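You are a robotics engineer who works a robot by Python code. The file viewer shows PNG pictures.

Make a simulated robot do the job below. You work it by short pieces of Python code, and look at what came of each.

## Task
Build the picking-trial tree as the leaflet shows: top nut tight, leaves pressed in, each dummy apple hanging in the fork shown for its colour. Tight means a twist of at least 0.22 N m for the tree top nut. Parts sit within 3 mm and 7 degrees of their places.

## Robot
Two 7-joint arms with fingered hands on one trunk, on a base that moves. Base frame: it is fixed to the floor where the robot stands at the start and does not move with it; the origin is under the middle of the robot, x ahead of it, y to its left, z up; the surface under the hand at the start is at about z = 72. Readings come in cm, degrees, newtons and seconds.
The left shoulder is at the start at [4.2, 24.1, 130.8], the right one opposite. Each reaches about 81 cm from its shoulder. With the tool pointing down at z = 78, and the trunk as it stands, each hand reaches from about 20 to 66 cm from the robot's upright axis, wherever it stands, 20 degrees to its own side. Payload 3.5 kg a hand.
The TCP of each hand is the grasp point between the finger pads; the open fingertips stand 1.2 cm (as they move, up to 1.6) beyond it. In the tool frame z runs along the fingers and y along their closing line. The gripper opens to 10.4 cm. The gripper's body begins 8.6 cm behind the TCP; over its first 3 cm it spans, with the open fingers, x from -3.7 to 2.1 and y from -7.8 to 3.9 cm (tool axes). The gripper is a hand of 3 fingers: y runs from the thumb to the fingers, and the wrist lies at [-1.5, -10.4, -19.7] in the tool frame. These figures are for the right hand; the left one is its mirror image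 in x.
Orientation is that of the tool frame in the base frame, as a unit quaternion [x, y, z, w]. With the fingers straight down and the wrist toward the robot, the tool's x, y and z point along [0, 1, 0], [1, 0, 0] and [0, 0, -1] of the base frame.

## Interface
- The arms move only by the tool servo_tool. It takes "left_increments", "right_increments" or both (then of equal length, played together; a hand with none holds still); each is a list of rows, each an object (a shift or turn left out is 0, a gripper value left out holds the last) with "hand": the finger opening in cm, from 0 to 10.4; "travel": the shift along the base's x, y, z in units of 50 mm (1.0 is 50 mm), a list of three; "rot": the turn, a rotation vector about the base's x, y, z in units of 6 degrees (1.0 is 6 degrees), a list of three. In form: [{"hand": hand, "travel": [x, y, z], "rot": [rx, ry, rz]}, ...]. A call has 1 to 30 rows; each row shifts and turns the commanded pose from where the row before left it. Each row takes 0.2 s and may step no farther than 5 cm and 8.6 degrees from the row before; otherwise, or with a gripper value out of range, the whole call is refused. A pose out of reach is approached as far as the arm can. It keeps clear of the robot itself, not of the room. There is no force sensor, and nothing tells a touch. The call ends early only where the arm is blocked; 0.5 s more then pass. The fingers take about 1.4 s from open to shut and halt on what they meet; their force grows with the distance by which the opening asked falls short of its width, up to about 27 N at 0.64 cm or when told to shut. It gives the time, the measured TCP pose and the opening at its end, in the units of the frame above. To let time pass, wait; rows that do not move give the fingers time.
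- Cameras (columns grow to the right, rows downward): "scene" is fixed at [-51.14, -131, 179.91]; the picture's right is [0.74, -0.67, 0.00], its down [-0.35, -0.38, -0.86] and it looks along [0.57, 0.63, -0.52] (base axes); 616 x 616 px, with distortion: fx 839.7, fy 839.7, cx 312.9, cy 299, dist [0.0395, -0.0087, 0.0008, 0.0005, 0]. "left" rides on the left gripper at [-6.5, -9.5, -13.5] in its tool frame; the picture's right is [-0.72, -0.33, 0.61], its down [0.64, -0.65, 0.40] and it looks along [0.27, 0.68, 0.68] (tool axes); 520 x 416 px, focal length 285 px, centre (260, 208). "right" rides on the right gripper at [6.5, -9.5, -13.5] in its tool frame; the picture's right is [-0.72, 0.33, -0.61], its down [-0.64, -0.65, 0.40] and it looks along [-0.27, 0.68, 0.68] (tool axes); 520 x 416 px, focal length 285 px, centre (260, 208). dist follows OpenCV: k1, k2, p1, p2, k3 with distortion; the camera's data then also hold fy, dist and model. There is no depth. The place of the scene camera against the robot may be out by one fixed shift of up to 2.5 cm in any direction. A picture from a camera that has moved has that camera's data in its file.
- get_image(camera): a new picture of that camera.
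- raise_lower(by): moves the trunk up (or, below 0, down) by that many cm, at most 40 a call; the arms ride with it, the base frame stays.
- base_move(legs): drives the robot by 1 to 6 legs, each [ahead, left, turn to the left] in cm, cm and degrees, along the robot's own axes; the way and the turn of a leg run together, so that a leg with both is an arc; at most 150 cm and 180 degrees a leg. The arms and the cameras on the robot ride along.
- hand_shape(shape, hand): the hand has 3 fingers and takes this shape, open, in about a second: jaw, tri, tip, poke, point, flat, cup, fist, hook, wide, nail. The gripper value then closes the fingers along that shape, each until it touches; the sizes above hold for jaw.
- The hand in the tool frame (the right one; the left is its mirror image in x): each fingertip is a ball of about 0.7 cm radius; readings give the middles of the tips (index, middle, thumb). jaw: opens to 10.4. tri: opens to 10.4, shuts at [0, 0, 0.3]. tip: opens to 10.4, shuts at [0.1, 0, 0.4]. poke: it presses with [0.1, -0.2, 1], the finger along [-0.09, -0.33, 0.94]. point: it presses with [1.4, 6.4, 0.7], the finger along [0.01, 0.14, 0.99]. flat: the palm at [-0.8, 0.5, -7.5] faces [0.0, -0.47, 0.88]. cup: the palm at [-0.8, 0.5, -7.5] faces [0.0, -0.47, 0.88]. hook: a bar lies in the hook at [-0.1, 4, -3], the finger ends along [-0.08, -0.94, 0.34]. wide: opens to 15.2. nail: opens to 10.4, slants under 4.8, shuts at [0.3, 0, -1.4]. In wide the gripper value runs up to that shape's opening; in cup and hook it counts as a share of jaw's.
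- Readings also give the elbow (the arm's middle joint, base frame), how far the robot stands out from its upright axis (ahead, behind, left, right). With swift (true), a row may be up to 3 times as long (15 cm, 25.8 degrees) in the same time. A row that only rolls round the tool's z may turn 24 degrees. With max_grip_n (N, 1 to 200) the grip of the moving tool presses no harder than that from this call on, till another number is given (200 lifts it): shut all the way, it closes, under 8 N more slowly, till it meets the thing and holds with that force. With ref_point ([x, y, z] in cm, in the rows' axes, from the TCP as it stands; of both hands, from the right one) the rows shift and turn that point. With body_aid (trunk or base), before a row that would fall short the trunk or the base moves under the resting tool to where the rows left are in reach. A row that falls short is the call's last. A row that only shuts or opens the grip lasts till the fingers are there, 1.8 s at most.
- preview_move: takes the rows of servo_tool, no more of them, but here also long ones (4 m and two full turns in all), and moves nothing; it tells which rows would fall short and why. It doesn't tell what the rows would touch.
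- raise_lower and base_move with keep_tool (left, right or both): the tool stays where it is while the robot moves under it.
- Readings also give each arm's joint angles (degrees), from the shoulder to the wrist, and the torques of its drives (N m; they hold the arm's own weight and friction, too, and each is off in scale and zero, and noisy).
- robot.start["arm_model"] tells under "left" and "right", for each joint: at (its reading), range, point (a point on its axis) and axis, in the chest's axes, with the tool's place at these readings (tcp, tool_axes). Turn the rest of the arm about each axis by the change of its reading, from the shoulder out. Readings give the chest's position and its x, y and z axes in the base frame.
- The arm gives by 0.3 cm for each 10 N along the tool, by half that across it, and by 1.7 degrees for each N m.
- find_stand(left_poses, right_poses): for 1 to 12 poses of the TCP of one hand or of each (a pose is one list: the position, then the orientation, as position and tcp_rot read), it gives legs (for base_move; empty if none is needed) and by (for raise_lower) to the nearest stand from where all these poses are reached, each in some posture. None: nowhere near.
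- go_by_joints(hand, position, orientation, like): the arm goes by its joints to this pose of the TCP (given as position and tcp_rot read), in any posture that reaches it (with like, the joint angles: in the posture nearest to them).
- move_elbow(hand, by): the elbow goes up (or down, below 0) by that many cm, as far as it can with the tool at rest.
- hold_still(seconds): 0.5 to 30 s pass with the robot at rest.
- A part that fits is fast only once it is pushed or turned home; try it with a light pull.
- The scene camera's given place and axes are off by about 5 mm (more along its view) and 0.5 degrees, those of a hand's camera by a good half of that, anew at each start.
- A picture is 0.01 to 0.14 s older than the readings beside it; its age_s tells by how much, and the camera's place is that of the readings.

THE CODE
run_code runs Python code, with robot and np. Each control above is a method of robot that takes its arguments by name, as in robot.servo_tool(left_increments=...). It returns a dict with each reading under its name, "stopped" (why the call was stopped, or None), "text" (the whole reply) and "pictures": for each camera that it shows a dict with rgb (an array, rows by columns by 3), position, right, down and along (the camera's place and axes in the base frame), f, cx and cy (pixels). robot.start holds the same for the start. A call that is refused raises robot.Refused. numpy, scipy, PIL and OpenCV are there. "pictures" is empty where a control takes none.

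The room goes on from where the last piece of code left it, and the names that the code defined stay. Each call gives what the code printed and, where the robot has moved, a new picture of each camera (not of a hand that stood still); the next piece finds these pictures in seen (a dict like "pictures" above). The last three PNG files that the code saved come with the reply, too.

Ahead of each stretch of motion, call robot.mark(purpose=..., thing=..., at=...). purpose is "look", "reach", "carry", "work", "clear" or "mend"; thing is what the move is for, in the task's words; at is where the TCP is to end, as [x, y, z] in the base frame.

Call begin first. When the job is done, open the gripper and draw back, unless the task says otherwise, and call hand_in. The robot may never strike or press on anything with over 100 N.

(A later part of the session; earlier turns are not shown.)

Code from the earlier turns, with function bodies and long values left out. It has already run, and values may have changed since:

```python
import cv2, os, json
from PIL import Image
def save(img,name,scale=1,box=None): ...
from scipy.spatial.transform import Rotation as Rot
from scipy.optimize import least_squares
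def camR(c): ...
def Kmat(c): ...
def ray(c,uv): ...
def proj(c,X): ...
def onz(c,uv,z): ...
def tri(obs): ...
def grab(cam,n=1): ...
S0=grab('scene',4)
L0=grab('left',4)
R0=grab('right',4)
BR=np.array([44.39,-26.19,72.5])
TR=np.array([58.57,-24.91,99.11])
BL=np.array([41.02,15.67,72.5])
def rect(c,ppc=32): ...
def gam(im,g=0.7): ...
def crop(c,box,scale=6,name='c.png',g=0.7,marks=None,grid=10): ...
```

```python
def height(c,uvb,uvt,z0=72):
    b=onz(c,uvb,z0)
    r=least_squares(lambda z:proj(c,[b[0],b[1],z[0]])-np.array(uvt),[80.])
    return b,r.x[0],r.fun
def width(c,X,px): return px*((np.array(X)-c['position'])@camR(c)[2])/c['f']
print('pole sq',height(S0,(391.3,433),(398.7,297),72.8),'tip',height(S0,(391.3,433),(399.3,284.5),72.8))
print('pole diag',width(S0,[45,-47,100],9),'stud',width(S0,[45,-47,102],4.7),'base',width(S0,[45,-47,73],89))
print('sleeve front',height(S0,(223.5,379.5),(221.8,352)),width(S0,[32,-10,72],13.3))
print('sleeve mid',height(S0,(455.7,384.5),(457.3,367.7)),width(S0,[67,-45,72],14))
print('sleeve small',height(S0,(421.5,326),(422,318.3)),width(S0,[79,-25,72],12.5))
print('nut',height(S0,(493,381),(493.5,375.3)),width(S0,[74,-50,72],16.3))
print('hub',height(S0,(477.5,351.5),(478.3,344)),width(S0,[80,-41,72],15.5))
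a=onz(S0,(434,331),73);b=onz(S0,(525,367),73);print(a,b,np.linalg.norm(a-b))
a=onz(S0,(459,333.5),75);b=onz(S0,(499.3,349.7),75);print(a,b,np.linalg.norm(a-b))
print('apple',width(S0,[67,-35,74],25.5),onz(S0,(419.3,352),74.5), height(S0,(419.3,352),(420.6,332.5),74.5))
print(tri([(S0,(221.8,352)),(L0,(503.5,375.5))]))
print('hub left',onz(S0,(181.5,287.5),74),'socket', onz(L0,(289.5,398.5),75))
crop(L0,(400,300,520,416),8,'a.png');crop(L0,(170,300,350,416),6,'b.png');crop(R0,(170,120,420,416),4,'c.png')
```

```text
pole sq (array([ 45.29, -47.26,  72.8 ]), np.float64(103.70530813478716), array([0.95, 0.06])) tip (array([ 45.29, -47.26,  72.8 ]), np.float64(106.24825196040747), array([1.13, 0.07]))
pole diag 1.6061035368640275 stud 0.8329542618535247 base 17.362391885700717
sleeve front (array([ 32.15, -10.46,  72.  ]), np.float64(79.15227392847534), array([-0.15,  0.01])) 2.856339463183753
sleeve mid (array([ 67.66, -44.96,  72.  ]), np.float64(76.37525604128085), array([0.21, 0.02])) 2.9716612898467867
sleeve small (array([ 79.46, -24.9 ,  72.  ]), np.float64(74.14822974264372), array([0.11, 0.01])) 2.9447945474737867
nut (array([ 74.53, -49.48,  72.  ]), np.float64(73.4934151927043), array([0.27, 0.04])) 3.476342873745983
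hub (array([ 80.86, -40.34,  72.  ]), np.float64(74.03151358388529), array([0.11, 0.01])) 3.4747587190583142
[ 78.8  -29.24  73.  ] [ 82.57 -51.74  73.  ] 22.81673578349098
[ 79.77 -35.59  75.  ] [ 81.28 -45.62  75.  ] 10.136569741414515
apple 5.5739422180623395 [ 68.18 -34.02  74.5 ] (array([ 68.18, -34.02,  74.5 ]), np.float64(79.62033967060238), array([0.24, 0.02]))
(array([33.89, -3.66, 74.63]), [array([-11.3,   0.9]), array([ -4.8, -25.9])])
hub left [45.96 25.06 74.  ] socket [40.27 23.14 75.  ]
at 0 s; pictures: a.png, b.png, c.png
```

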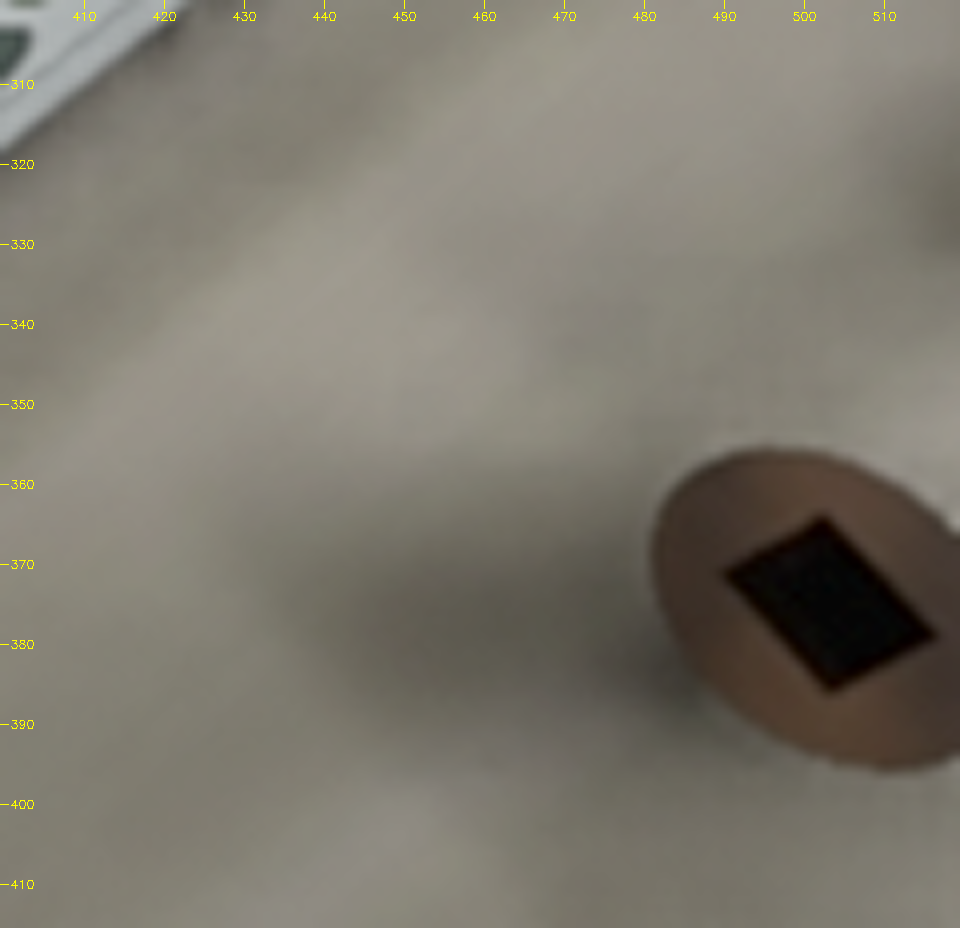

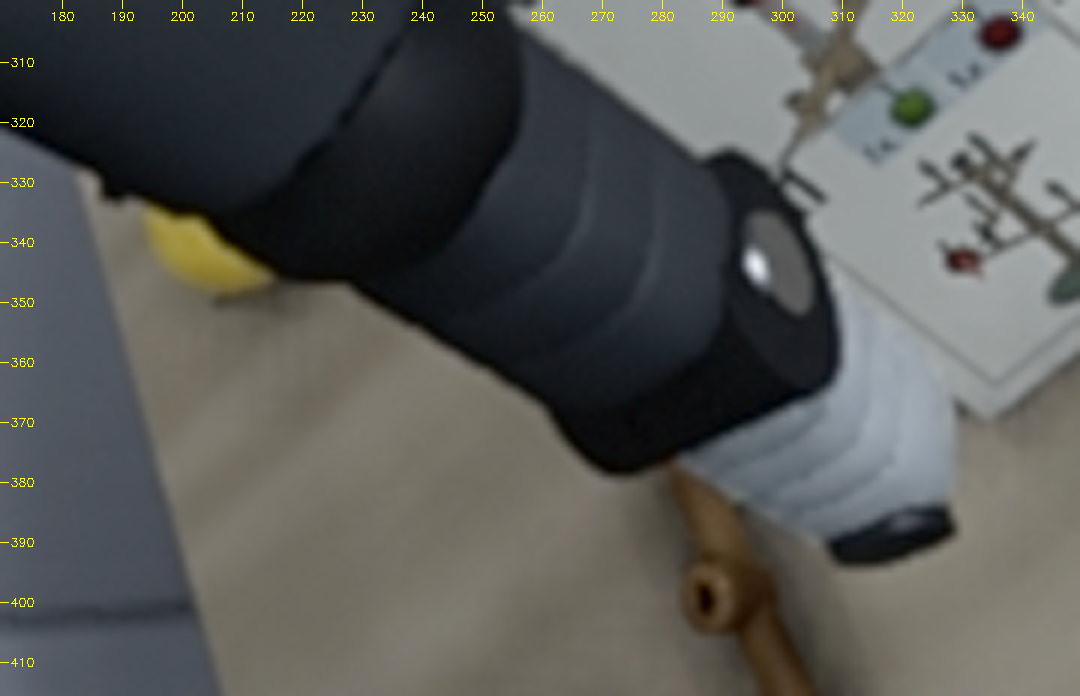

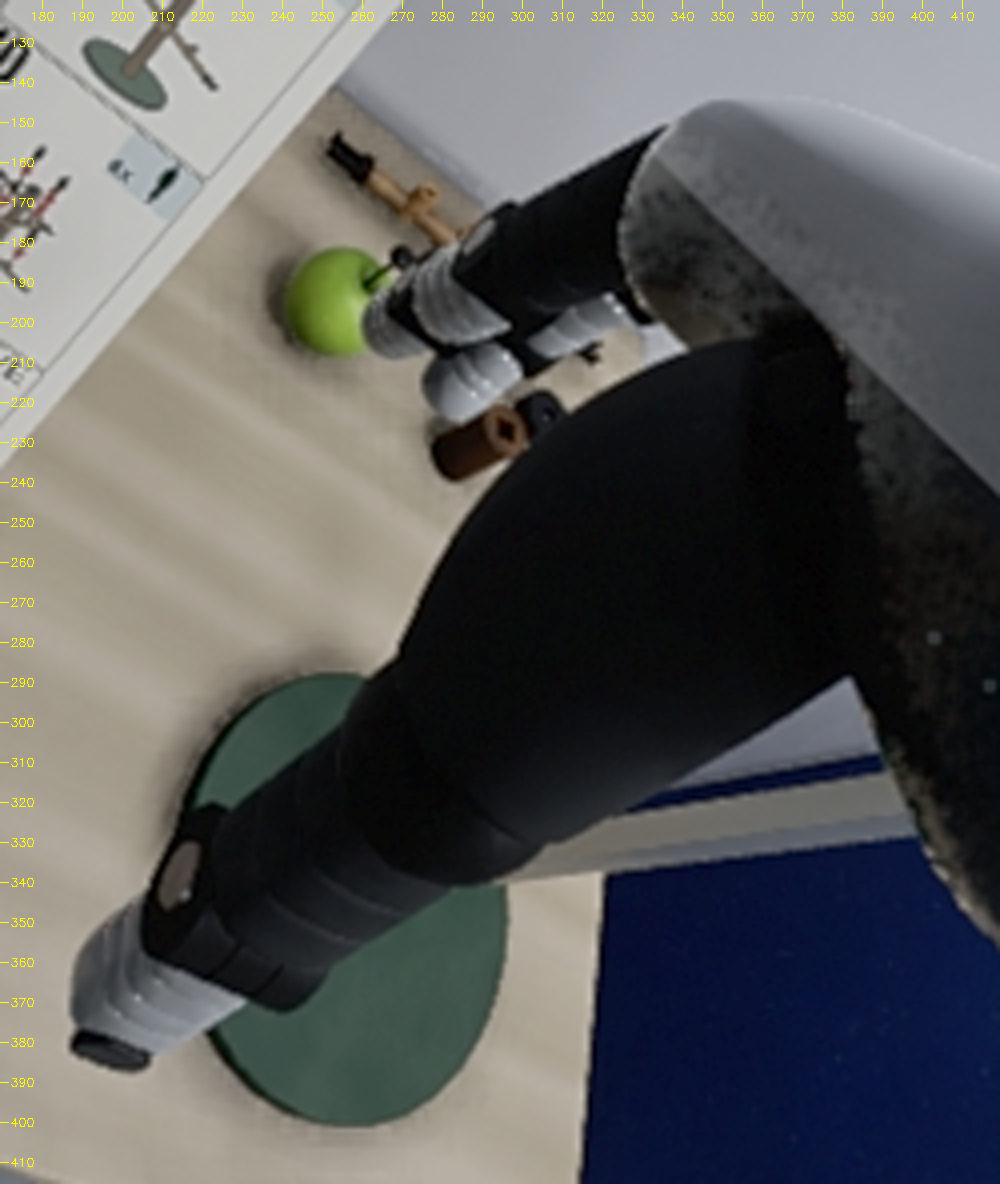

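```python
cor=[(489.9,371.3),(502.3,363.8),(516.6,378.8),(503.4,386.1)]
rim=[(480.9,369),(484,360.5),(490,356.2),(497,355.3),(505,356.7),(513,360.7),(519,366.3),(483,379),(490,387.8),(500,393.7),(511,396),(518,395)]
def fitcirc(Pn):
    Pn=np.array(Pn)[:,:2];A=np.c_[2*Pn,np.ones(len(Pn))];s=np.linalg.lstsq(A,(Pn**2).sum(1),rcond=None)[0];return s[:2],np.sqrt(s[2]+s[0]**2+s[1]**2)
for z in (79,81,82,83,84):
    C=np.array([onz(L0,p,z) for p in cor]); e=np.roll(C,-1,0)-C
    print(z,C.mean(0),np.linalg.norm(e,axis=1),np.degrees(np.arctan2(e[:,1],e[:,0]))%90,fitcirc([onz(L0,p,z) for p in rim]))
print(proj(S0,[[31.3,-3,72],[31.3,-3,83]]),proj(R0,[[31.3,-3,72],[31.3,-3,83],[32,-10.5,79]]),proj(L0,[[32,-10.5,79],[32,-10.5,72]]))
for uv in [(426,516),(561,369),(104,334),(200,390)]: print(onz(S0,uv,72))
for uv in [(163,257),(208,235)]: print('left edge',onz(S0,uv,72))
for uv in [(183,329),(206,415)]: print('left edge L',onz(L0,uv,72))
for uv in [(0,358),(170,411),(315,410),(321,340),(254,142)]: print('edges R',onz(R0,uv,72))
```

```text
79 [31.85 -2.35 79.  ] [1.33 1.39 1.33 1.36] [2.85 2.86 1.84 3.1 ] (array([31.84, -2.32]), np.float64(1.6648045880741462))
81 [31.82 -2.39 81.  ] [1.27 1.32 1.26 1.29] [2.85 2.86 1.84 3.1 ] (array([31.81, -2.36]), np.float64(1.5791003621750952))
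82 [31.8  -2.41 82.  ] [1.23 1.28 1.23 1.26] [2.85 2.86 1.84 3.1 ] (array([31.8 , -2.38]), np.float64(1.536248249226158))
83 [31.79 -2.43 83.  ] [1.2  1.24 1.19 1.22] [2.85 2.86 1.84 3.1 ] (array([31.78, -2.41]), np.float64(1.493396136277569))
84 [31.77 -2.45 84.  ] [1.16 1.21 1.16 1.19] [2.85 2.86 1.84 3.1 ] (array([31.76, -2.43]), np.float64(1.4505440233284819))
[[199.86 365.96]
 [196.28 323.8 ]] [[-148.61  228.43]
 [-208.41  169.21]
 [ -69.28  248.36]] [[589.69 328.  ]
 [578.14 335.97]]
[ 34.41 -65.76  72.  ]
[ 89.01 -56.65  72.  ]
[22.29 22.31 72.  ]
[ 26.27 -10.1   72.  ]
left edge [53.43 44.94 72.  ]
left edge [70.26 47.5  72.  ]
left edge L [64.34 45.96 72.  ]
left edge L [45.77 43.37 72.  ]
edges R [ 28.07 -20.38  72.  ]
edges R [ 31.   -39.72  72.  ]
edges R [ 40.82 -64.24  72.  ]
edges R [ 52.44 -62.65  72.  ]
edges R [ 84.55 -29.18  72.  ]
at 0 s; pictures: none, as the robot has not moved
```

```python
AM=robot.start['arm_model']
state=dict(robot.start)
def upd(r):
    for k,v in r.items():
        if k!='pictures': state[k]=v
    return r
def pose(h): return np.array(state[h+'_position'],float),Rot.from_quat(state[h+'_tcp_rot']).as_matrix()
def fk(h,q,chest=None):
    m=AM[h];R=np.eye(3);t=np.zeros(3);pts=[];axs=[]
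    for i in range(7):
        p=np.array(m['point'][i]);a=np.array(m['axis'][i]);a=a/np.linalg.norm(a)
        pts.append(R@p+t);axs.append(R@a)
        Ri=Rot.from_rotvec(a*np.radians(q[i]-m['at'][i])).as_matrix()
        t=R@(p-Ri@p)+t;R=R@Ri
    P=R@np.array(m['tcp'])+t;RR=R@np.array(m['tool_axes']).T
    if chest is None: chest=(np.array(state['chest position']),np.array(state['chest axes']).T)
    cp,cR=chest
    return cR@P+cp,cR@RR,np.array(pts)@cR.T+cp,np.array(axs)@cR.T
for h in('left','right'):
    p,R,pts,ax=fk(h,state[h+'_joint angles']);print(h,p,pose(h)[0],R.round(3).tolist(),pts)
U=np.array([0,0,1.])
def Rg(h,az,th,roll=0):
    # fingers point down, leaning by th toward azimuth az; index/camera side up; closing line level
    a=np.radians(az);t=np.radians(th);f=np.array([np.cos(a),np.sin(a),0])
    z=-np.cos(t)*U+np.sin(t)*f;x=np.sin(t)*U+np.cos(t)*f
    if h=='left': x=-x
    R=np.c_[x,np.cross(z,x),z]
    return R@Rot.from_euler('x',roll,degrees=True).as_matrix()
print(Rg('right',90,0),Rg('left',-90,0))
def P7(p,R): return [float(v) for v in list(p)+list(Rot.from_matrix(R).as_quat())]
for nm,ps in dict(A=[P7([31.8,-2.4,81],Rg('right',75,40)),P7([45.3,-47.3,117],Rg('right',75,40)),P7([45.3,-47.3,82],Rg('right',75,40))],
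   far=[P7([80.9,-40.3,73.5],Rg('right',98,30))],far2=[P7([79.5,-24.9,73.5],Rg('right',50,30))]).items():
    r=robot.find_stand(right_poses=ps);print(nm,r)
```

```text
left [ 40.74   3.35 104.51] [ 41.1    3.31 104.43] [[0.0, 1.0, 0.0], [1.0, -0.0, 0.001], [0.001, 0.0, -1.0]] [[  4.04  17.38 130.82]
 [  4.04  24.08 130.82]
 [  7.97  23.85 122.67]
 [ 19.04  21.37 104.64]
 [ 24.04  15.35 109.77]
 [ 30.29   4.85 124.23]
 [ 33.61   4.85 119.84]]
right [ 36.41 -28.3  100.38] [ 36.46 -28.33 100.22] [[-0.0, 1.0, 0.001], [1.0, 0.0, -0.001], [-0.001, 0.001, -1.0]] [[  4.04 -17.32 130.82]
 [  4.04 -24.02 130.82]
 [  3.36 -28.74 123.13]
 [  4.64 -39.77 104.95]
 [ 12.87 -37.25 108.62]
 [ 25.95 -29.79 120.1 ]
 [ 29.25 -29.79 115.71]]
[[ 0.  1.  0.]
 [ 1. -0.  0.]
 [ 0.  0. -1.]] [[-0.  1.  0.]
 [ 1.  0.  0.]
 [ 0.  0. -1.]]
A {'stopped': None, 'text': 'legs: []\nby: -10.0', 'legs': [], 'by': -10.0, 'pictures': {}}
far {'stopped': None, 'text': 'legs: [[7.5, -22.5, 0.0], [0.0, 0.0, 15.0]]\nby: -30.0', 'legs': [[7.5, -22.5, 0.0], [0.0, 0.0, 15.0]], 'by': -30.0, 'pictures': {}}
far2 {'stopped': None, 'text': 'legs: []\nby: -40.0', 'legs': [], 'by': -40.0, 'pictures': {}}
at 0 s; pictures: scene
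```

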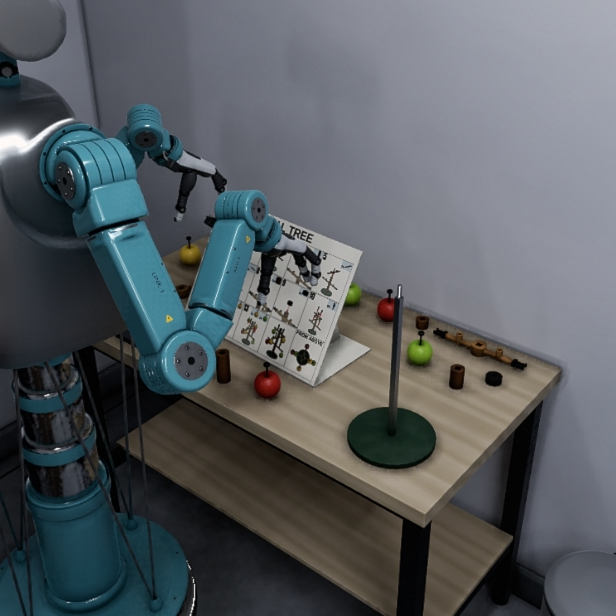

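```python
CAM={}
for h,c in(('left',L0),('right',R0)):
    p,R=pose(h);CAM[h]=(R.T@(c['position']-p),camR(c)@R)
    print(h,CAM[h])
def vcam(h,p,R):
    t,M=CAM[h];A=M@R.T
    return dict(position=np.array(p)+R@t,right=A[0],down=A[1],along=A[2],f=285.3,cx=260.,cy=208.)
TAB=np.array([[34.4,-65.8,72],[89,-57.6,72],[74,47.5,72],[19.5,39.8,72]])
TL=TR+(BL-BR)
LEAF=np.array([BR,TR,TL,BL])
def seg(a,b,n=30): return np.linspace(a,b,n)
def drawline(im,c,Pn,col,w=1):
    Pn=np.array(Pn,float);ok=(Pn-c['position'])@camR(c)[2]>1;uv=proj(c,Pn)
    for i in range(len(Pn)-1):
        if ok[i] and ok[i+1] and np.abs(uv[i:i+2]).max()<3000: cv2.line(im,tuple(np.round(uv[i]).astype(int)),tuple(np.round(uv[i+1]).astype(int)),col,w,cv2.LINE_AA)
def simview(h,p,R,extra=[]):
    c=vcam(h,p,R);im=(dict(left=L0,right=R0)[h]['rgb']*0.5).astype(np.uint8).copy()
    for Pn,col in((TAB,(255,200,0)),(LEAF,(255,255,255))):
        for i in range(4): drawline(im,c,seg(Pn[i],Pn[(i+1)%4]),col,2)
    for x in range(30,90,10):
        for y in range(-60,50,10):
            X=np.array([x,y,72.])
            if (X-c['position'])@c['along']>1:
                uv=proj(c,X)
                if np.abs(uv).max()<1000: cv2.putText(im,f'{x},{y}',tuple(uv.astype(int)),0,0.28,(0,255,0),1)
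    drawline(im,c,seg([45.3,-47.3,72],[45.3,-47.3,106]),(0,255,255),2)
    for e in extra: drawline(im,c,e,(255,0,255),1)
    return im
def Rz(a): return Rot.from_euler('z',a,degrees=True).as_matrix()
def Rax(ax,a): return Rot.from_rotvec(np.array(ax,float)/np.linalg.norm(ax)*np.radians(a)).as_matrix()
Rs=Rg('left',-90,0)
cands=[([48,38,108],Rs),([50,36,108],Rz(-20)@Rs),([46,36,106],Rg('left',-90,0,15)),([52,38,108],Rg('left',-70,25))]
ims=[simview('left',p,R) for p,R in cands]
Image.fromarray(np.vstack([np.hstack(ims[:2]),np.hstack(ims[2:])])).save('a.png')
```

```text
left (array([ -6.48,  -9.88, -13.42]), array([[-0.72, -0.33,  0.61],
       [ 0.64, -0.65,  0.4 ],
       [ 0.27,  0.68,  0.68]]))
right (array([  6.51,  -9.62, -13.49]), array([[-0.72,  0.33, -0.61],
       [-0.64, -0.65,  0.4 ],
       [-0.27,  0.68,  0.68]]))
at 0 s; pictures: a.png
```

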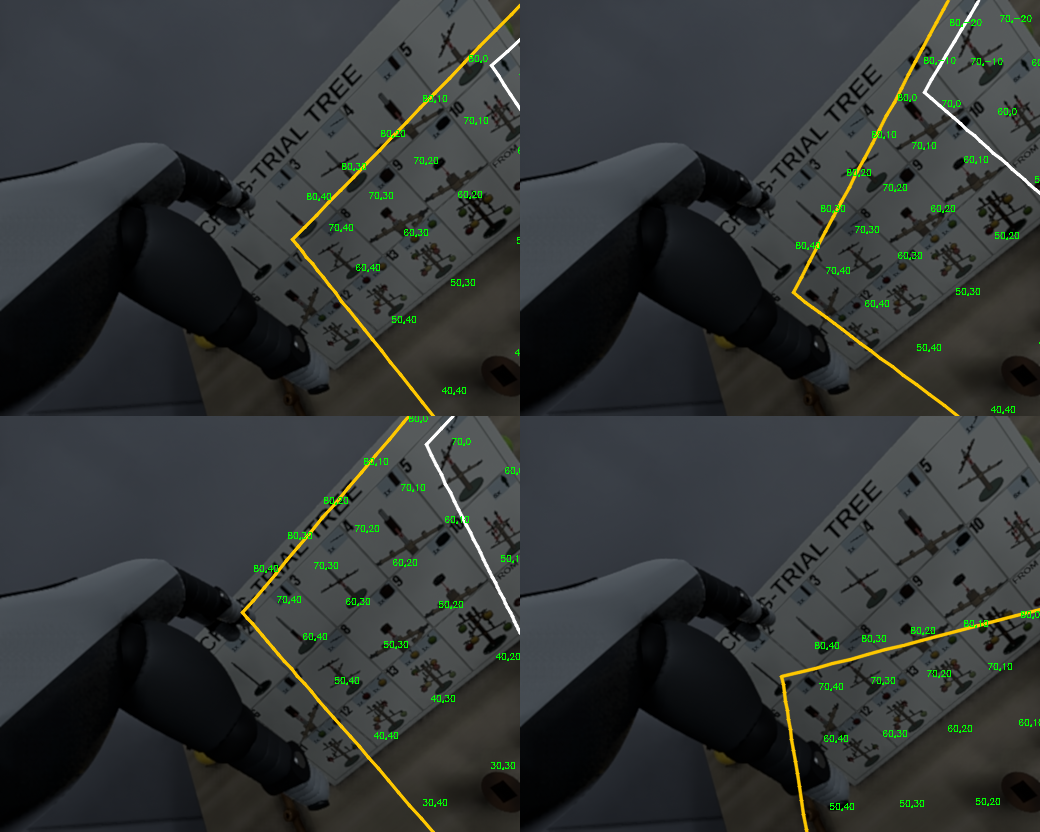

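```python
from scipy.interpolate import CubicSpline,PchipInterpolator
from scipy.spatial.transform import RotationSpline,Slerp
cmd={h:[vcam(h,*pose(h)) and pose(h)[0].copy(),pose(h)[1].copy()] for h in('left','right')}
gapc={'left':10.4,'right':10.4}
LOG=[]
def dense(p0,R0,wps,n=400):
    Ps=[np.array(p0,float)]+[np.array(w[0],float) for w in wps];Rs=[R0]
    for w in wps: Rs.append(Rs[-1] if (len(w)<2 or w[1] is None) else w[1])
    d=[max(np.linalg.norm(Ps[i+1]-Ps[i]),np.degrees(Rot.from_matrix(Rs[i+1]@Rs[i].T).magnitude())*0.5,1e-3) for i in range(len(wps))]
    s=np.r_[0,np.cumsum(d)];s/=s[-1];ss=np.linspace(0,1,n)
    Pn=PchipInterpolator(s,np.array(Ps))(ss) if len(Ps)>2 else Ps[0]+ss[:,None]*(Ps[1]-Ps[0])
    RR=Slerp(s,Rot.from_matrix(np.array(Rs)))(ss)
    return Pn,RR
def nrows(Pn,RR,v,w):
    dp=np.linalg.norm(np.diff(Pn,axis=0),axis=1);dr=np.degrees((RR[1:]*RR[:-1].inv()).magnitude())
    c=np.r_[0,np.cumsum(np.maximum(dp/v,dr/w)+1e-9)];return c
def ease(n,k=2):
    w=np.ones(n)
    if n>=3:
        k=min(k,(n-1)//2)
        for i in range(k): w[i]=w[n-1-i]=(i+1)/(k+1)
    return np.r_[0,np.cumsum(w)]/w.sum(),w.sum()
def plan(left=None,right=None,v=4.0,w=7.5,gl=None,gr=None,n=None,gfrac=(0,1)):
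    D={}
    for h,wp in(('left',left),('right',right)):
        if wp is not None:
            Pn,RR=dense(*cmd[h],wp);D[h]=(Pn,RR,nrows(Pn,RR,v,w))
    need=max(d[2][-1] for d in D.values())
    N=n or 1
    while ease(N)[1]<need: N+=1
    e=ease(N)[0];out={}
    for h,(Pn,RR,c) in D.items():
        idx=np.interp(e*c[-1],c,np.arange(len(c)))
        Pk=np.stack([np.interp(idx,np.arange(len(c)),Pn[:,j]) for j in range(3)],1)
        Rk=Slerp(np.arange(len(c)),RR)(np.clip(idx,0,len(c)-1))
        rows=[];g=gl if h=='left' else gr
        for i in range(N):
            row=dict(travel=[float(x) for x in (Pk[i+1]-Pk[i])/5],rot=[float(x) for x in np.degrees((Rk[i+1]*Rk[i].inv()).as_rotvec())/6])
            if g is not None and i==int(gfrac[0]*N): row['hand']=float(g)
            rows.append(row)
        out[h]=dict(rows=rows,P=Pk,R=Rk.as_matrix(),g=g)
    return out
def preview(pl):
    r=robot.preview_move(**{h+'_increments':d['rows'][:30] for h,d in pl.items()});print(r['text']);return r
def report(hs=('left','right')):
    for h in hs:
        p,R=pose(h);e=np.degrees(Rot.from_matrix(R@cmd[h][1].T).as_rotvec())
        print(h,'read',p,'read-cmd',p-cmd[h][0],'rot err',e,'gap',state[h+'_finger_gap'],'q',state[h+'_joint angles'],'elbow',state[h+'_elbow'])
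def run(pl,quiet=False,**kw):
    N=len(next(iter(pl.values()))['rows'])
    for a in range(0,N,30):
        r=upd(robot.servo_tool(**{h+'_increments':d['rows'][a:a+30] for h,d in pl.items()},**kw))
        if r['stopped']:
            print('STOPPED',r['stopped']);print(r['text'])
            for h in pl: cmd[h]=list(pose(h))
            raise RuntimeError('stopped')
    for h,d in pl.items():
        cmd[h]=[d['P'][-1].copy(),d['R'][-1].copy()]
        if d['g'] is not None: gapc[h]=d['g']
    if not quiet: report(pl.keys())
    return r
PICS={}
def shot(cam,name,n=3):
    c=grab(cam,n)
    if cam!='scene':
        c['tcp']=pose(cam);c['cmd']=[x.copy() for x in cmd[cam]];c['q']=list(state[cam+'_joint angles']);c['tips']=state[cam+'_fingertips']
        c['chest']=(np.array(state['chest position']),np.array(state['chest axes']).T)
    c['cam']=cam;PICS[name]=c;return c
for nm,c,h in(('L0',L0,'left'),('R0',R0,'right')):
    c['tcp']=pose(h);c['cmd']=[x.copy() for x in cmd[h]];c['q']=list(state[h+'_joint angles']);c['cam']=h;c['chest']=(np.array(state['chest position']),np.array(state['chest axes']).T);PICS[nm]=c
RA=Rg('right',80,40)
preA=np.array([31.8,-2.4,81.])-RA[:,2]*9
print(preA)
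pl=plan(left=[([44,20,109],None),([48,38,108],Rg('left',-100,0,15))],right=[(preA,RA)],gr=6.5)
print(len(pl['left']['rows']));r=preview(pl)
ims=[simview('right',preA,RA,[seg([31.8,-2.4,72],[31.8,-2.4,83]),seg([32.1,-10.5,72],[32.1,-10.5,79])]),simview('left',[48,38,108],Rg('left',-100,0,15))]
Image.fromarray(np.hstack(ims)).save('a.png')
```

```text
[30.8  -8.1  87.89]
12
every row is in reach
left fingertips at the last pose, as now bent (base frame): [[53.1, 36.5, 106.3], [53.4, 38.1, 106.1], [42.1, 39.0, 109.4]]
right fingertips at the last pose, as now bent (base frame): [[36.6, -8.5, 88.2], [36.5, -9.7, 87.0], [25.0, -6.9, 87.9]]
at 0 s; pictures: scene, a.png
```

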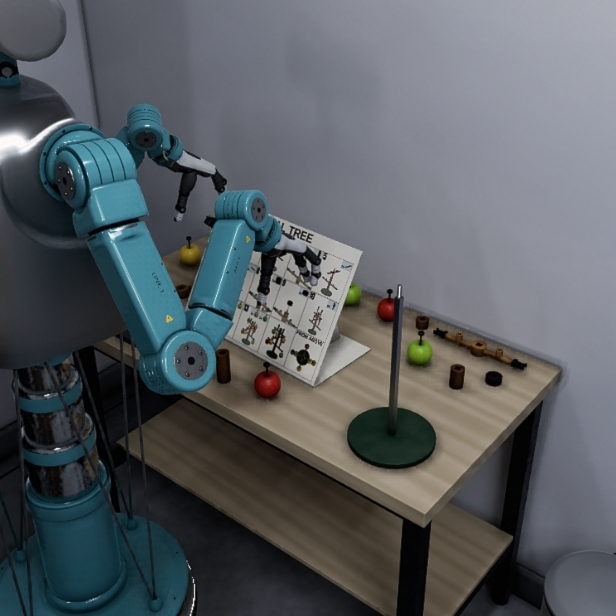

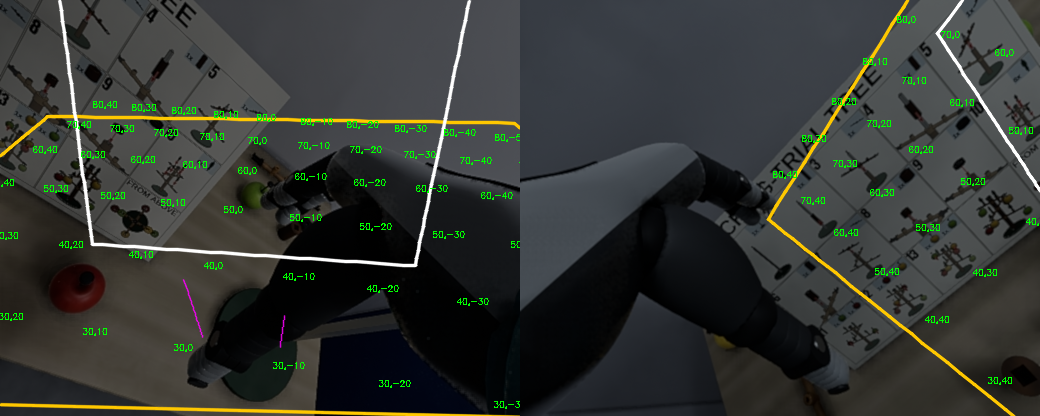

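```python
robot.mark(purpose='reach',thing='longest trunk sleeve',at=[31.8,-2.4,81])
r=run(pl)
print(r['text'])
L1=shot('left','L1');R1=shot('right','R1');S1=shot('scene','S1')
for h,c in(('left',L1),('right',R1)):
    p,R=pose(h);print(h,R.T@(c['position']-p),cmd[h][1].T@(c['position']-cmd[h][0]),fk(h,state[h+'_joint angles'])[0])
crop(L1,(0,0,520,416),2.5,'a.png',grid=20);crop(R1,(0,0,520,416),2.5,'b.png',grid=20)
```

```text
left read [ 47.62  38.1  108.1 ] read-cmd [-0.38  0.1   0.1 ] rot err [0.01 0.01 0.1 ] gap 10.37 q [66.6, 67.0, -57.1, 98.8, 74.2, -78.3, 18.4] elbow [17.38, 51.17, 125.91]
right read [30.76 -8.01 87.98] read-cmd [-0.04  0.09  0.09] rot err [-0.14  0.08 -0.16] gap 6.56 q [-26.0, 12.7, -17.3, 124.8, 12.8, -41.6, 40.7] elbow [-7.89, -29.72, 103.41]
t: 4.0
left_position: [47.62, 38.1, 108.1]
left_tcp_rot: [0.759, 0.638, -0.084, -0.1]
left_finger_gap: 10.37
left_shape: jaw
left_fingertips: [[-0.64, 5.76, 0.27], [1.11, 5.88, 0.41], [-0.05, -5.82, 0.12]]
left_joint angles: [66.6, 67.0, -57.1, 98.8, 74.2, -78.3, 18.4]
left_joint torques: [9.83, 3.97, 6.37, 0.92, 0.03, 0.43, 0.04]
left_elbow: [17.38, 51.17, 125.91]
right_position: [30.76, -8.01, 87.98]
right_tcp_rot: [0.721, 0.603, 0.261, -0.219]
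right_finger_gap: 6.56
right_shape: jaw
right_fingertips: [[0.58, 3.94, 0.37], [-1.09, 3.83, 0.39], [-0.03, -4.04, 0.28]]
right_joint angles: [-26.0, 12.7, -17.3, 124.8, 12.8, -41.6, 40.7]
right_joint torques: [0.81, 0.46, -0.08, 3.67, 0.13, 0.62, -0.03]
right_elbow: [-7.89, -29.72, 103.41]
left joints allow a turn about the tool's z of: [90.0, -150.0]
right joints allow a turn about the tool's z of: [20.0, -310.0]
trunk travel left (down, up): [-40.3, 35.1]
robot x, y, heading: [-0.43, 0.07, 0.0]
stands out: [56.2, 24.0, 57.9, 36.0]
chest position: [2.18, -0.02, 130.85]
chest axes: [[0.9982, 0.0, -0.0601], [0.0, 1.0, 0.0001], [0.0601, -0.0001, 0.9982]]
left [ -6.57  -9.49 -13.33] [ -6.55  -9.88 -13.33] [ 47.67  38.01 108.1 ]
right [  6.48  -9.52 -13.6 ] [  6.66  -9.57 -13.58] [30.78 -8.01 88.03]
at 4 s; pictures: scene, right, left, a.png, b.png
```

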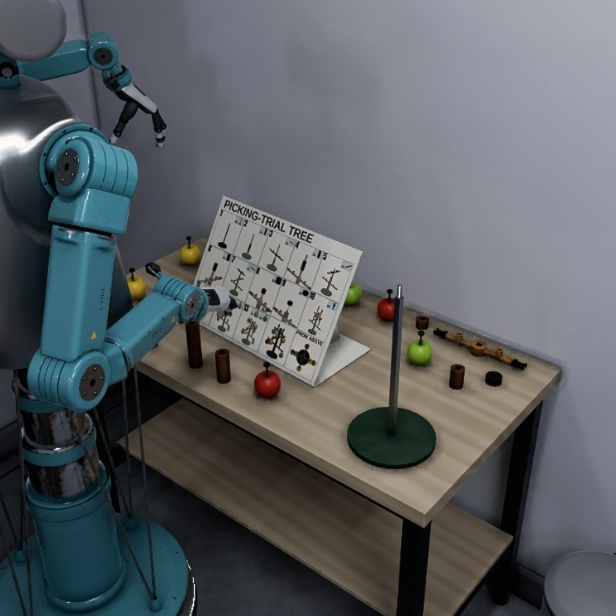

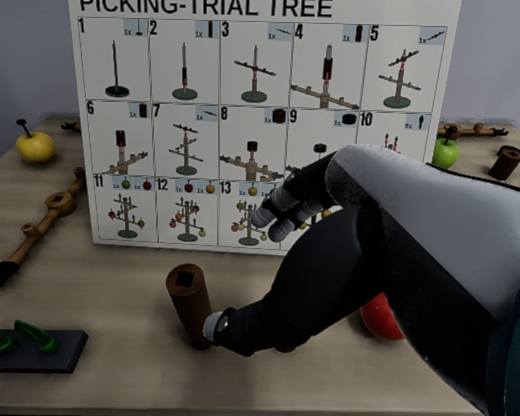

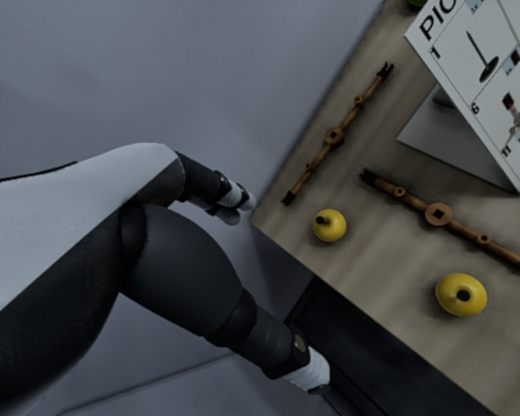

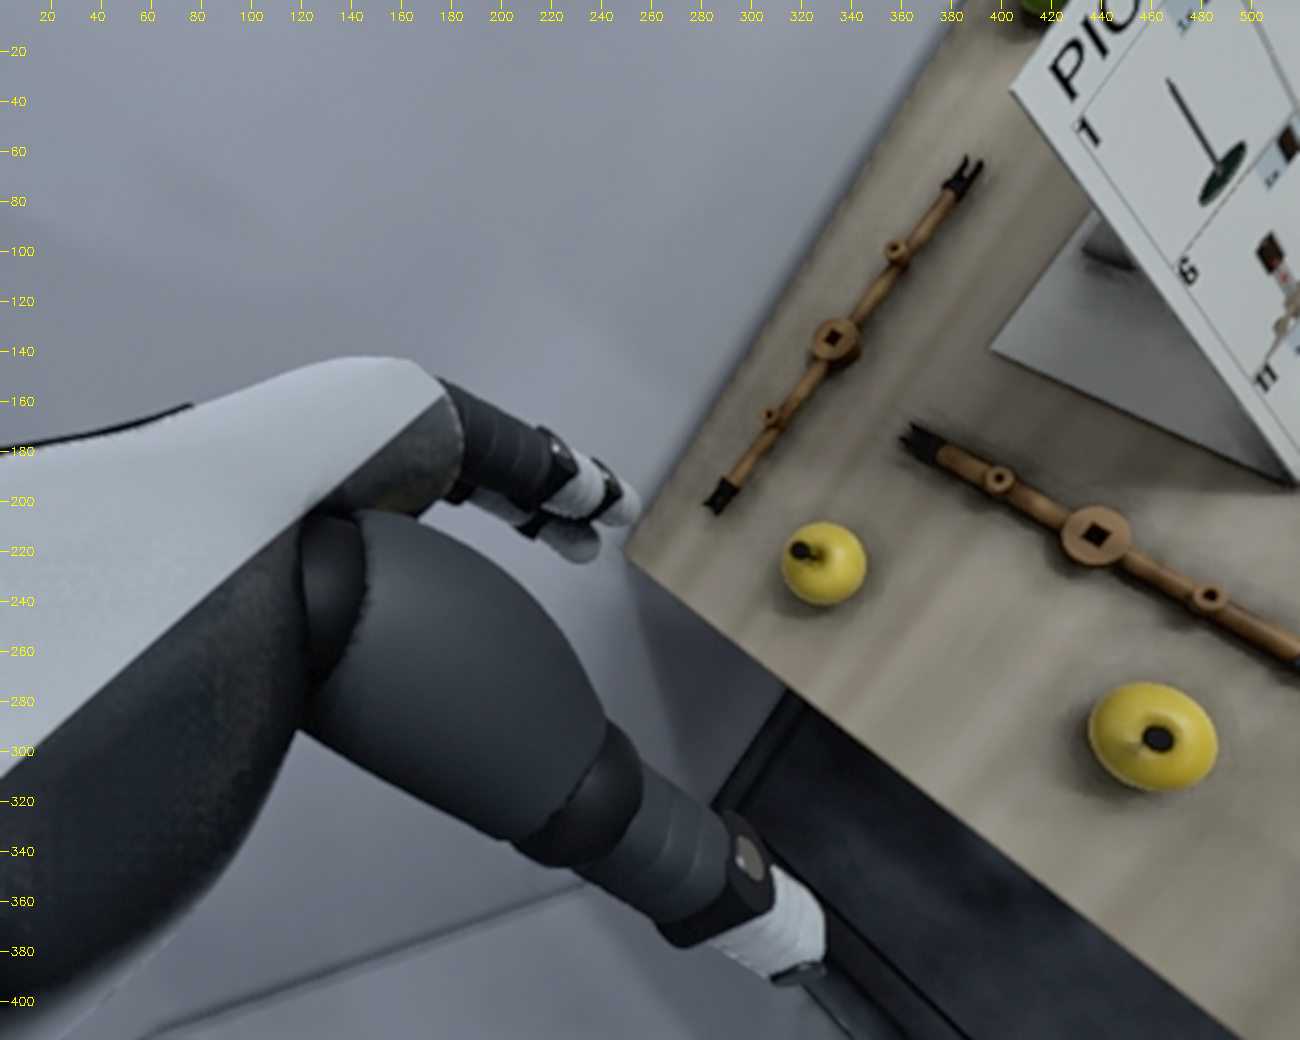

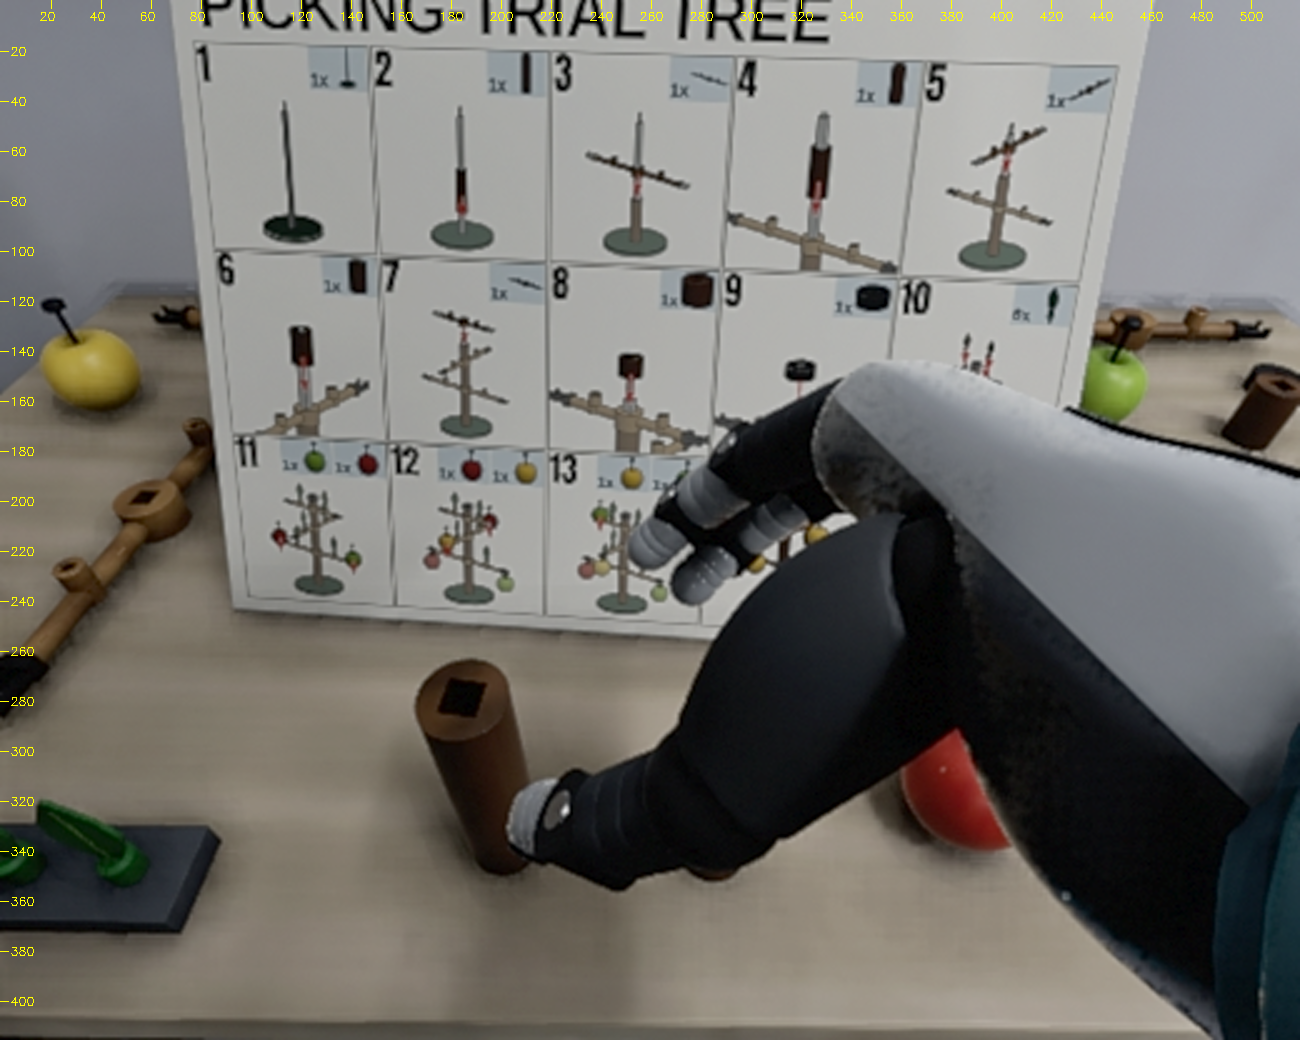

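```python
from scipy.ndimage import map_coordinates,gaussian_filter,gaussian_filter1d
S0['cam']='scene';PICS['S0']=S0
NOM={}
for h,sg in(('left',-1),('right',1)):
    NOM[h]=(np.array([6.5*sg,-9.5,-13.5]),CAM[h][1])
CAL={'left':np.zeros(6),'right':np.zeros(6),'scene':np.zeros(6)}
def cc(c,cal=None,extra=None):
    k=(cal or CAL)[c['cam']].copy()
    if extra is not None: k=k+extra
    M=camR(c);o=dict(c);o['position']=np.array(c['position'],float)+M.T@k[:3]
    M2=Rot.from_rotvec(np.radians(k[3:6])).as_matrix()@M
    o['right'],o['down'],o['along']=M2;return o
def gray(c): 
    if '_g' not in c: c['_g']=c['rgb'].astype(np.float32).mean(2)
    return c['_g']
def search(img,uv,nrm,rng,kind,thr,along=1.0):
    # kind: 'ridge' dark line, 'edge' any, 'up' brighter along +nrm, 'down'
    s=np.arange(-rng-2,rng+2.01,0.25);tg=np.c_[-nrm[:,1],nrm[:,0]]
    ch=[img] if img.ndim==2 else [img[...,k].astype(np.float32) for k in range(3)]
    prs=[]
    for im in ch:
        pr=0
        for a in(-along,0,along):
            Q=uv[:,None]+s[None,:,None]*nrm[:,None]+a*tg[:,None]
            pr=pr+map_coordinates(im,[Q[...,1],Q[...,0]],order=1,mode='nearest')/3
        prs.append(pr)
    if kind=='ridge': sc=gaussian_filter1d(np.mean(prs,0),3.2,axis=1,order=2)*16
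    elif kind=='edge': sc=np.sqrt(np.mean([(gaussian_filter1d(p,2,axis=1,order=1)*4)**2 for p in prs],0))
    else:
        sc=gaussian_filter1d(np.mean(prs,0),2,axis=1,order=1)*4
        if kind=='down': sc=-sc
    sc[:,:8]=-1e9;sc[:,-8:]=-1e9
    i=sc.argmax(1);r=np.arange(len(i));m=sc[r,i];a=sc[r,i-1];b=sc[r,i+1]
    ok=(m>thr)&(a>-1e8)&(b>-1e8)&(uv[:,0]>3)&(uv[:,1]>3)&(uv[:,0]<img.shape[1]-4)&(uv[:,1]<img.shape[0]-4)
    off=s[i]+0.25*np.where(ok,0.5*(a-b)/(a-2*m+b-1e-9),0)
    return uv+off[:,None]*nrm,ok,m
def lframe(x):
    R=Rot.from_rotvec(x[3:6]).as_matrix();return x[:3],R
def lpts(x,ij):
    o,R=lframe(x);ij=np.array(ij,float);return o+np.outer(ij[:,0]*x[6],R[:,0])+np.outer(ij[:,1]*x[7],R[:,1])
ex=(BR-BL);ex/=np.linalg.norm(ex);ey=BR-TR;ey-=ex*(ey@ex);ey/=np.linalg.norm(ey)
xl=np.r_[TL+ex*1.0+ey*2.9,Rot.from_matrix(np.c_[ex,ey,np.cross(ex,ey)]).as_rotvec(),7.85,8.7]
man={'R1':[((0,0),(77.4,16.6)),((5,0),(447,26.6)),((0,3),(98.6,238.6)),((5,1),(431,112.2)),((2,3),(218.6,245.4))],
 'R0':[((5,0),(266.5,111.5)),((5,3),(145.5,254.3)),((4,3),(94,224)),((4,1),(168,122)),((3,2),(68,136))],
 'L0':[((0,3),(335,363.5)),((3,3),(473,254.5)),((3,0),(339.5,107)),((4,0),(398.5,47.5)),((2,2),(388,260))]}
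def fm(x): return np.concatenate([(proj(PICS[k],lpts(x,[m[0] for m in v]))-np.array([m[1] for m in v])).ravel() for k,v in man.items()])
r=least_squares(fm,xl);xl=r.x;print(xl,r.fun)
def glines():
    A=[];B=[]
    for i in range(6):
        for t in np.arange(0.05,3,0.06):
            if abs(t-round(t))>0.04: A.append((i,t));B.append((i,t+.01))
    for j in range(4):
        for t in np.arange(0.05,5,0.06):
            if abs(t-round(t))>0.04: A.append((t,j));B.append((t+.01,j))
    return np.array(A),np.array(B)
GA,GB=glines()
ims=[]
for k in('R0','R1','L0','L1'):
    c=PICS[k];X=lpts(xl,GA);ok=(X-c['position'])@c['along']>3
    im=c['rgb'].copy()
    for u in proj(c,X[ok]):
        if np.abs(u).max()<1000: cv2.circle(im,tuple(np.round(u).astype(int)),0,(255,0,0))
    ims.append(im)
save(np.vstack([np.hstack(ims[:2]),np.hstack(ims[2:])]),'a.png',1.4)
```

```text
[54.5  15.62 95.82 -1.65  1.5  -0.86  7.98  8.68] [-1.03  0.18 -0.36  0.23 -0.94  1.65  0.73  1.27 -0.21  1.7   0.61 -1.08 -0.09  0.64 -1.08 -0.43  0.39 -0.16 -1.09 -2.42  1.79 -0.96  1.11 -0.4
  1.89  0.38  0.68  0.36 -3.7  -6.05]
at 4 s; pictures: a.png
```

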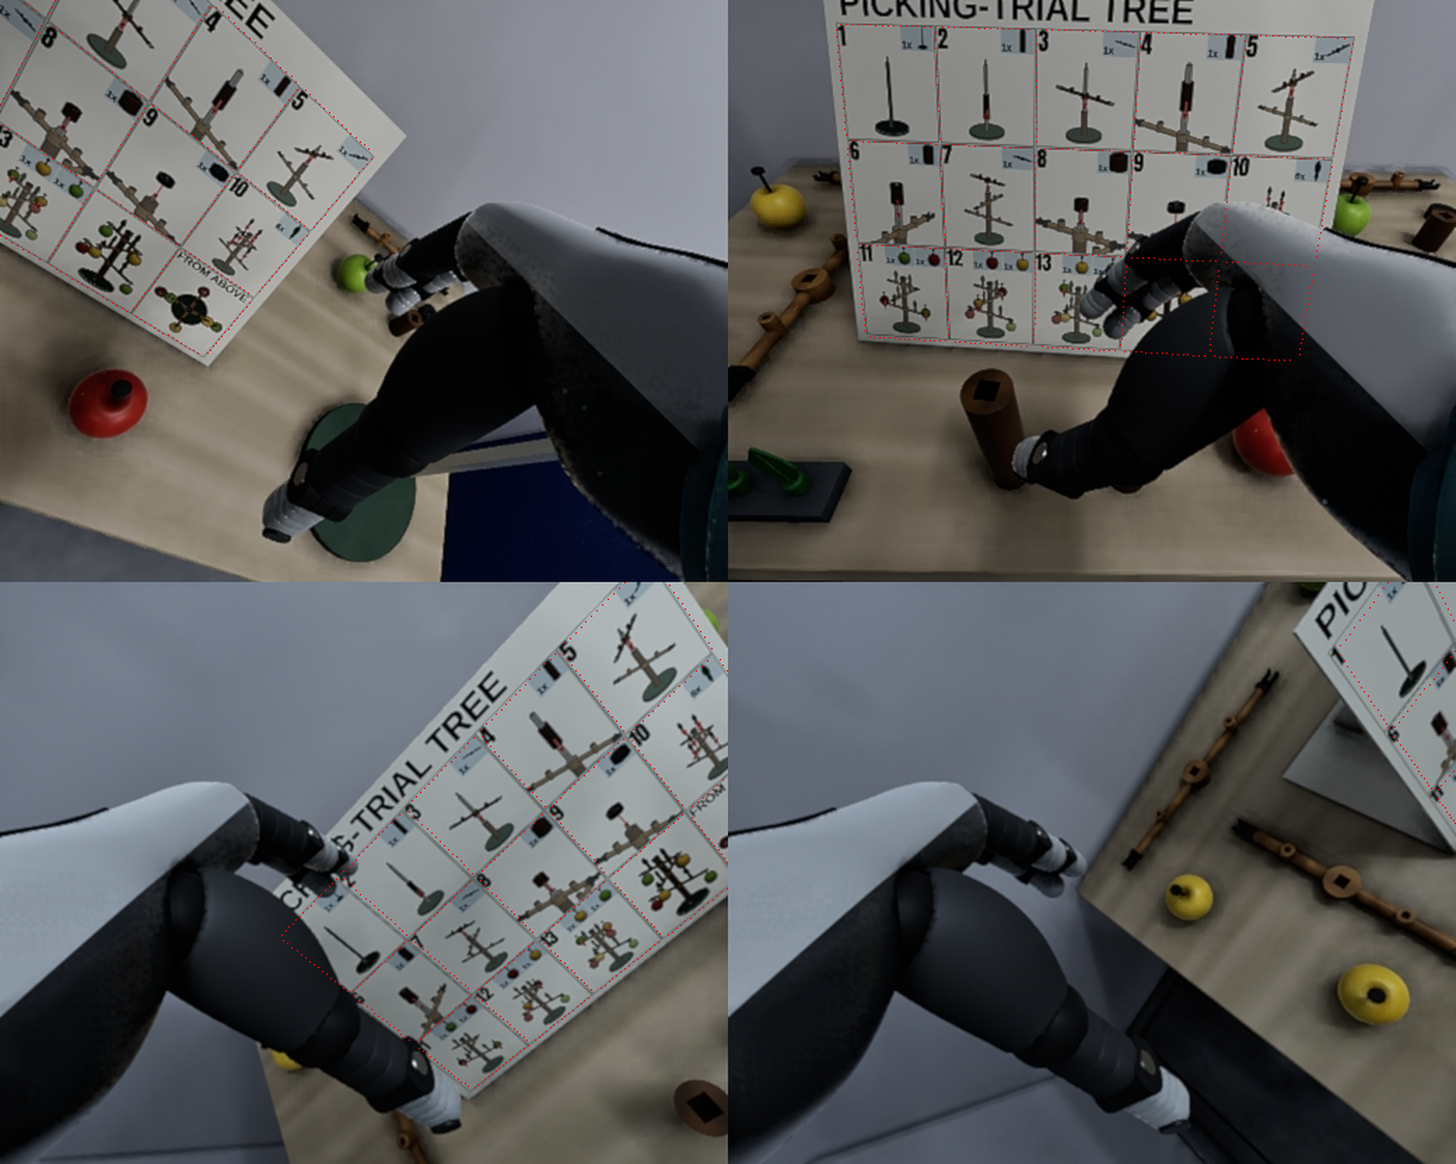

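```python
EXTRA={}
def C(k): 
    return cc(PICS[k],extra=EXTRA.get(k))
def gridobs(k,rng=2.5,cam=None):
    c=cam or C(k);XA=lpts(xl,GA);XB=lpts(xl,GB);v=(XA-c['position'])@c['along']>3
    ua=proj(c,XA);ub=proj(c,XB);t=ub-ua;t/=np.linalg.norm(t,axis=1)[:,None];n=np.c_[-t[:,1],t[:,0]]
    g=gray(PICS[k]);q,ok,m=search(g,ua,n,rng,'ridge',1.5)
    a=map_coordinates(g,[(q+2.5*n)[:,1],(q+2.5*n)[:,0]],order=1);b=map_coordinates(g,[(q-2.5*n)[:,1],(q-2.5*n)[:,0]],order=1);mid=map_coordinates(g,[q[:,1],q[:,0]],order=1)
    rgb=PICS[k]['rgb'].astype(np.float32);sat=np.zeros(len(q))
    for sg in(-2.5,2.5):
        col=np.stack([map_coordinates(rgb[...,j],[(q+sg*n)[:,1],(q+sg*n)[:,0]],order=1) for j in range(3)],1);sat=np.maximum(sat,np.ptp(col,axis=1))
    ok&=v&(np.minimum(a,b)>85)&(np.abs(a-b)<9)&(mid>0.55*a)&(sat<14)
    return dict(ij=GA[ok],q=q[ok],n=n[ok])
GOBS={};PTS={}
SIGP=[0.04,0.04]
def bundle(verbose=True):
    global xl
    keys=sorted(set(GOBS)|{k for v in PTS.values() for k in v['obs']});hk=[k for k in keys if PICS[k]['cam']!='scene']
    pn=list(PTS)
    for n_ in pn:
        if 'X' not in PTS[n_]: PTS[n_]['X']=tri([(C(k),u) for k,u in PTS[n_]['obs'].items()])[0]
    x0=np.r_[xl,CAL['left'],CAL['right'],CAL['scene'],np.concatenate([EXTRA.get(k,np.zeros(6)) for k in hk]),np.concatenate([PTS[n_]['X'] for n_ in pn]+[np.zeros(0)])]
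    def un(x):
        cal=dict(left=x[8:14],right=x[14:20],scene=x[20:26]);exs={k:x[26+6*i:32+6*i] for i,k in enumerate(hk)};o=26+6*len(hk)
        return cal,exs,{n_:x[o+3*i:o+3*i+3] for i,n_ in enumerate(pn)}
    def f(x,parts=False):
        cal,exs,X=un(x);cams={k:cc(PICS[k],cal,exs.get(k)) for k in keys};res={}
        for k,o in GOBS.items():
            d=((proj(cams[k],lpts(x,o['ij']))-o['q'])*o['n']).sum(1)/0.4;res[k]=d/(1+(d/1.5)**2)**.25
        for n_ in pn:
            res[n_]=np.concatenate([(proj(cams[k],X[n_])-np.array(u))/0.4 for k,u in PTS[n_]['obs'].items()])
        s=np.r_[[.2]*3,[.25]*3]
        res['prior']=np.r_[cal['left']/s,cal['right']/s,cal['scene']/np.r_[[1.5]*3,[.5]*3],lframe(x)[1][2,0]/0.002]
        res['noise']=np.concatenate([exs[k]/np.r_[[SIGP[0]]*3,[SIGP[1]]*3] for k in hk])
        return res if parts else np.concatenate(list(res.values()))
    r=least_squares(f,x0);cal,exs,X=un(r.x);xl=r.x[:8].copy();CAL.update({k:v.copy() for k,v in cal.items()});EXTRA.update(exs)
    for n_ in pn: PTS[n_]['X']=X[n_]
    if verbose:
        sd=np.sqrt(np.diag(np.linalg.inv(r.jac.T@r.jac)))
        print('leaflet',xl)
        for i,k in enumerate(('left','right','scene')): print(k,CAL[k],'sd',sd[8+6*i:14+6*i])
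        for k in hk: print(' ',k,exs[k].round(3))
        print({k:(len(v),round(float(np.sqrt(np.mean(v**2))),2)) for k,v in f(r.x,True).items()})
        for n_ in pn: print(n_,X[n_])
for it,rng in enumerate((4,2.5,1.5)):
    for k in('R0','R1','L0','S1')+(('L1',) if it else ()): GOBS[k]=gridobs(k,rng if k!='L1' else rng+1.5)
    bundle(it==2)
ims=[]
for k in('R0','R1','L0','L1'):
    im=PICS[k]['rgb'].copy()
    for u in GOBS[k]['q']: cv2.circle(im,tuple(np.round(u).astype(int)),0,(255,0,0))
    ims.append(im)
save(np.vstack([np.hstack(ims[:2]),np.hstack(ims[2:])]),'a.png',1.2)
crop(S1,(180,185,380,400),5,'b.png',marks=list(GOBS['S1']['q']))
crop(R1,(150,250,230,360),9,'c.png')
```

```text
leaflet [54.61 15.56 95.78 -1.64  1.51 -0.87  8.02  8.72]
left [ 0.27 -0.13  0.09 -0.26 -0.26 -0.49] sd [0.09 0.11 0.12 0.11 0.11 0.09]
right [ 0.21  0.03 -0.35  0.29 -0.01  0.07] sd [0.09 0.11 0.12 0.12 0.08 0.09]
scene [ 0.    0.19  2.48 -0.16  0.15 -0.84] sd [0.83 0.83 0.46 0.26 0.26 0.21]
  L0 [ 0.02 -0.01  0.02  0.01 -0.    0.  ]
  L1 [-0.01  0.01 -0.02 -0.01 -0.   -0.01]
  R0 [-0.   -0.01 -0.04 -0.01 -0.01 -0.  ]
  R1 [0.01 0.01 0.02 0.02 0.01 0.01]
{'R0': (187, 0.3), 'R1': (269, 0.76), 'L0': (276, 0.42), 'S1': (56, 0.72), 'L1': (60, 0.38), 'prior': (19, 1.03), 'noise': (24, 0.36)}
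at 4 s; pictures: a.png, b.png, c.png
```

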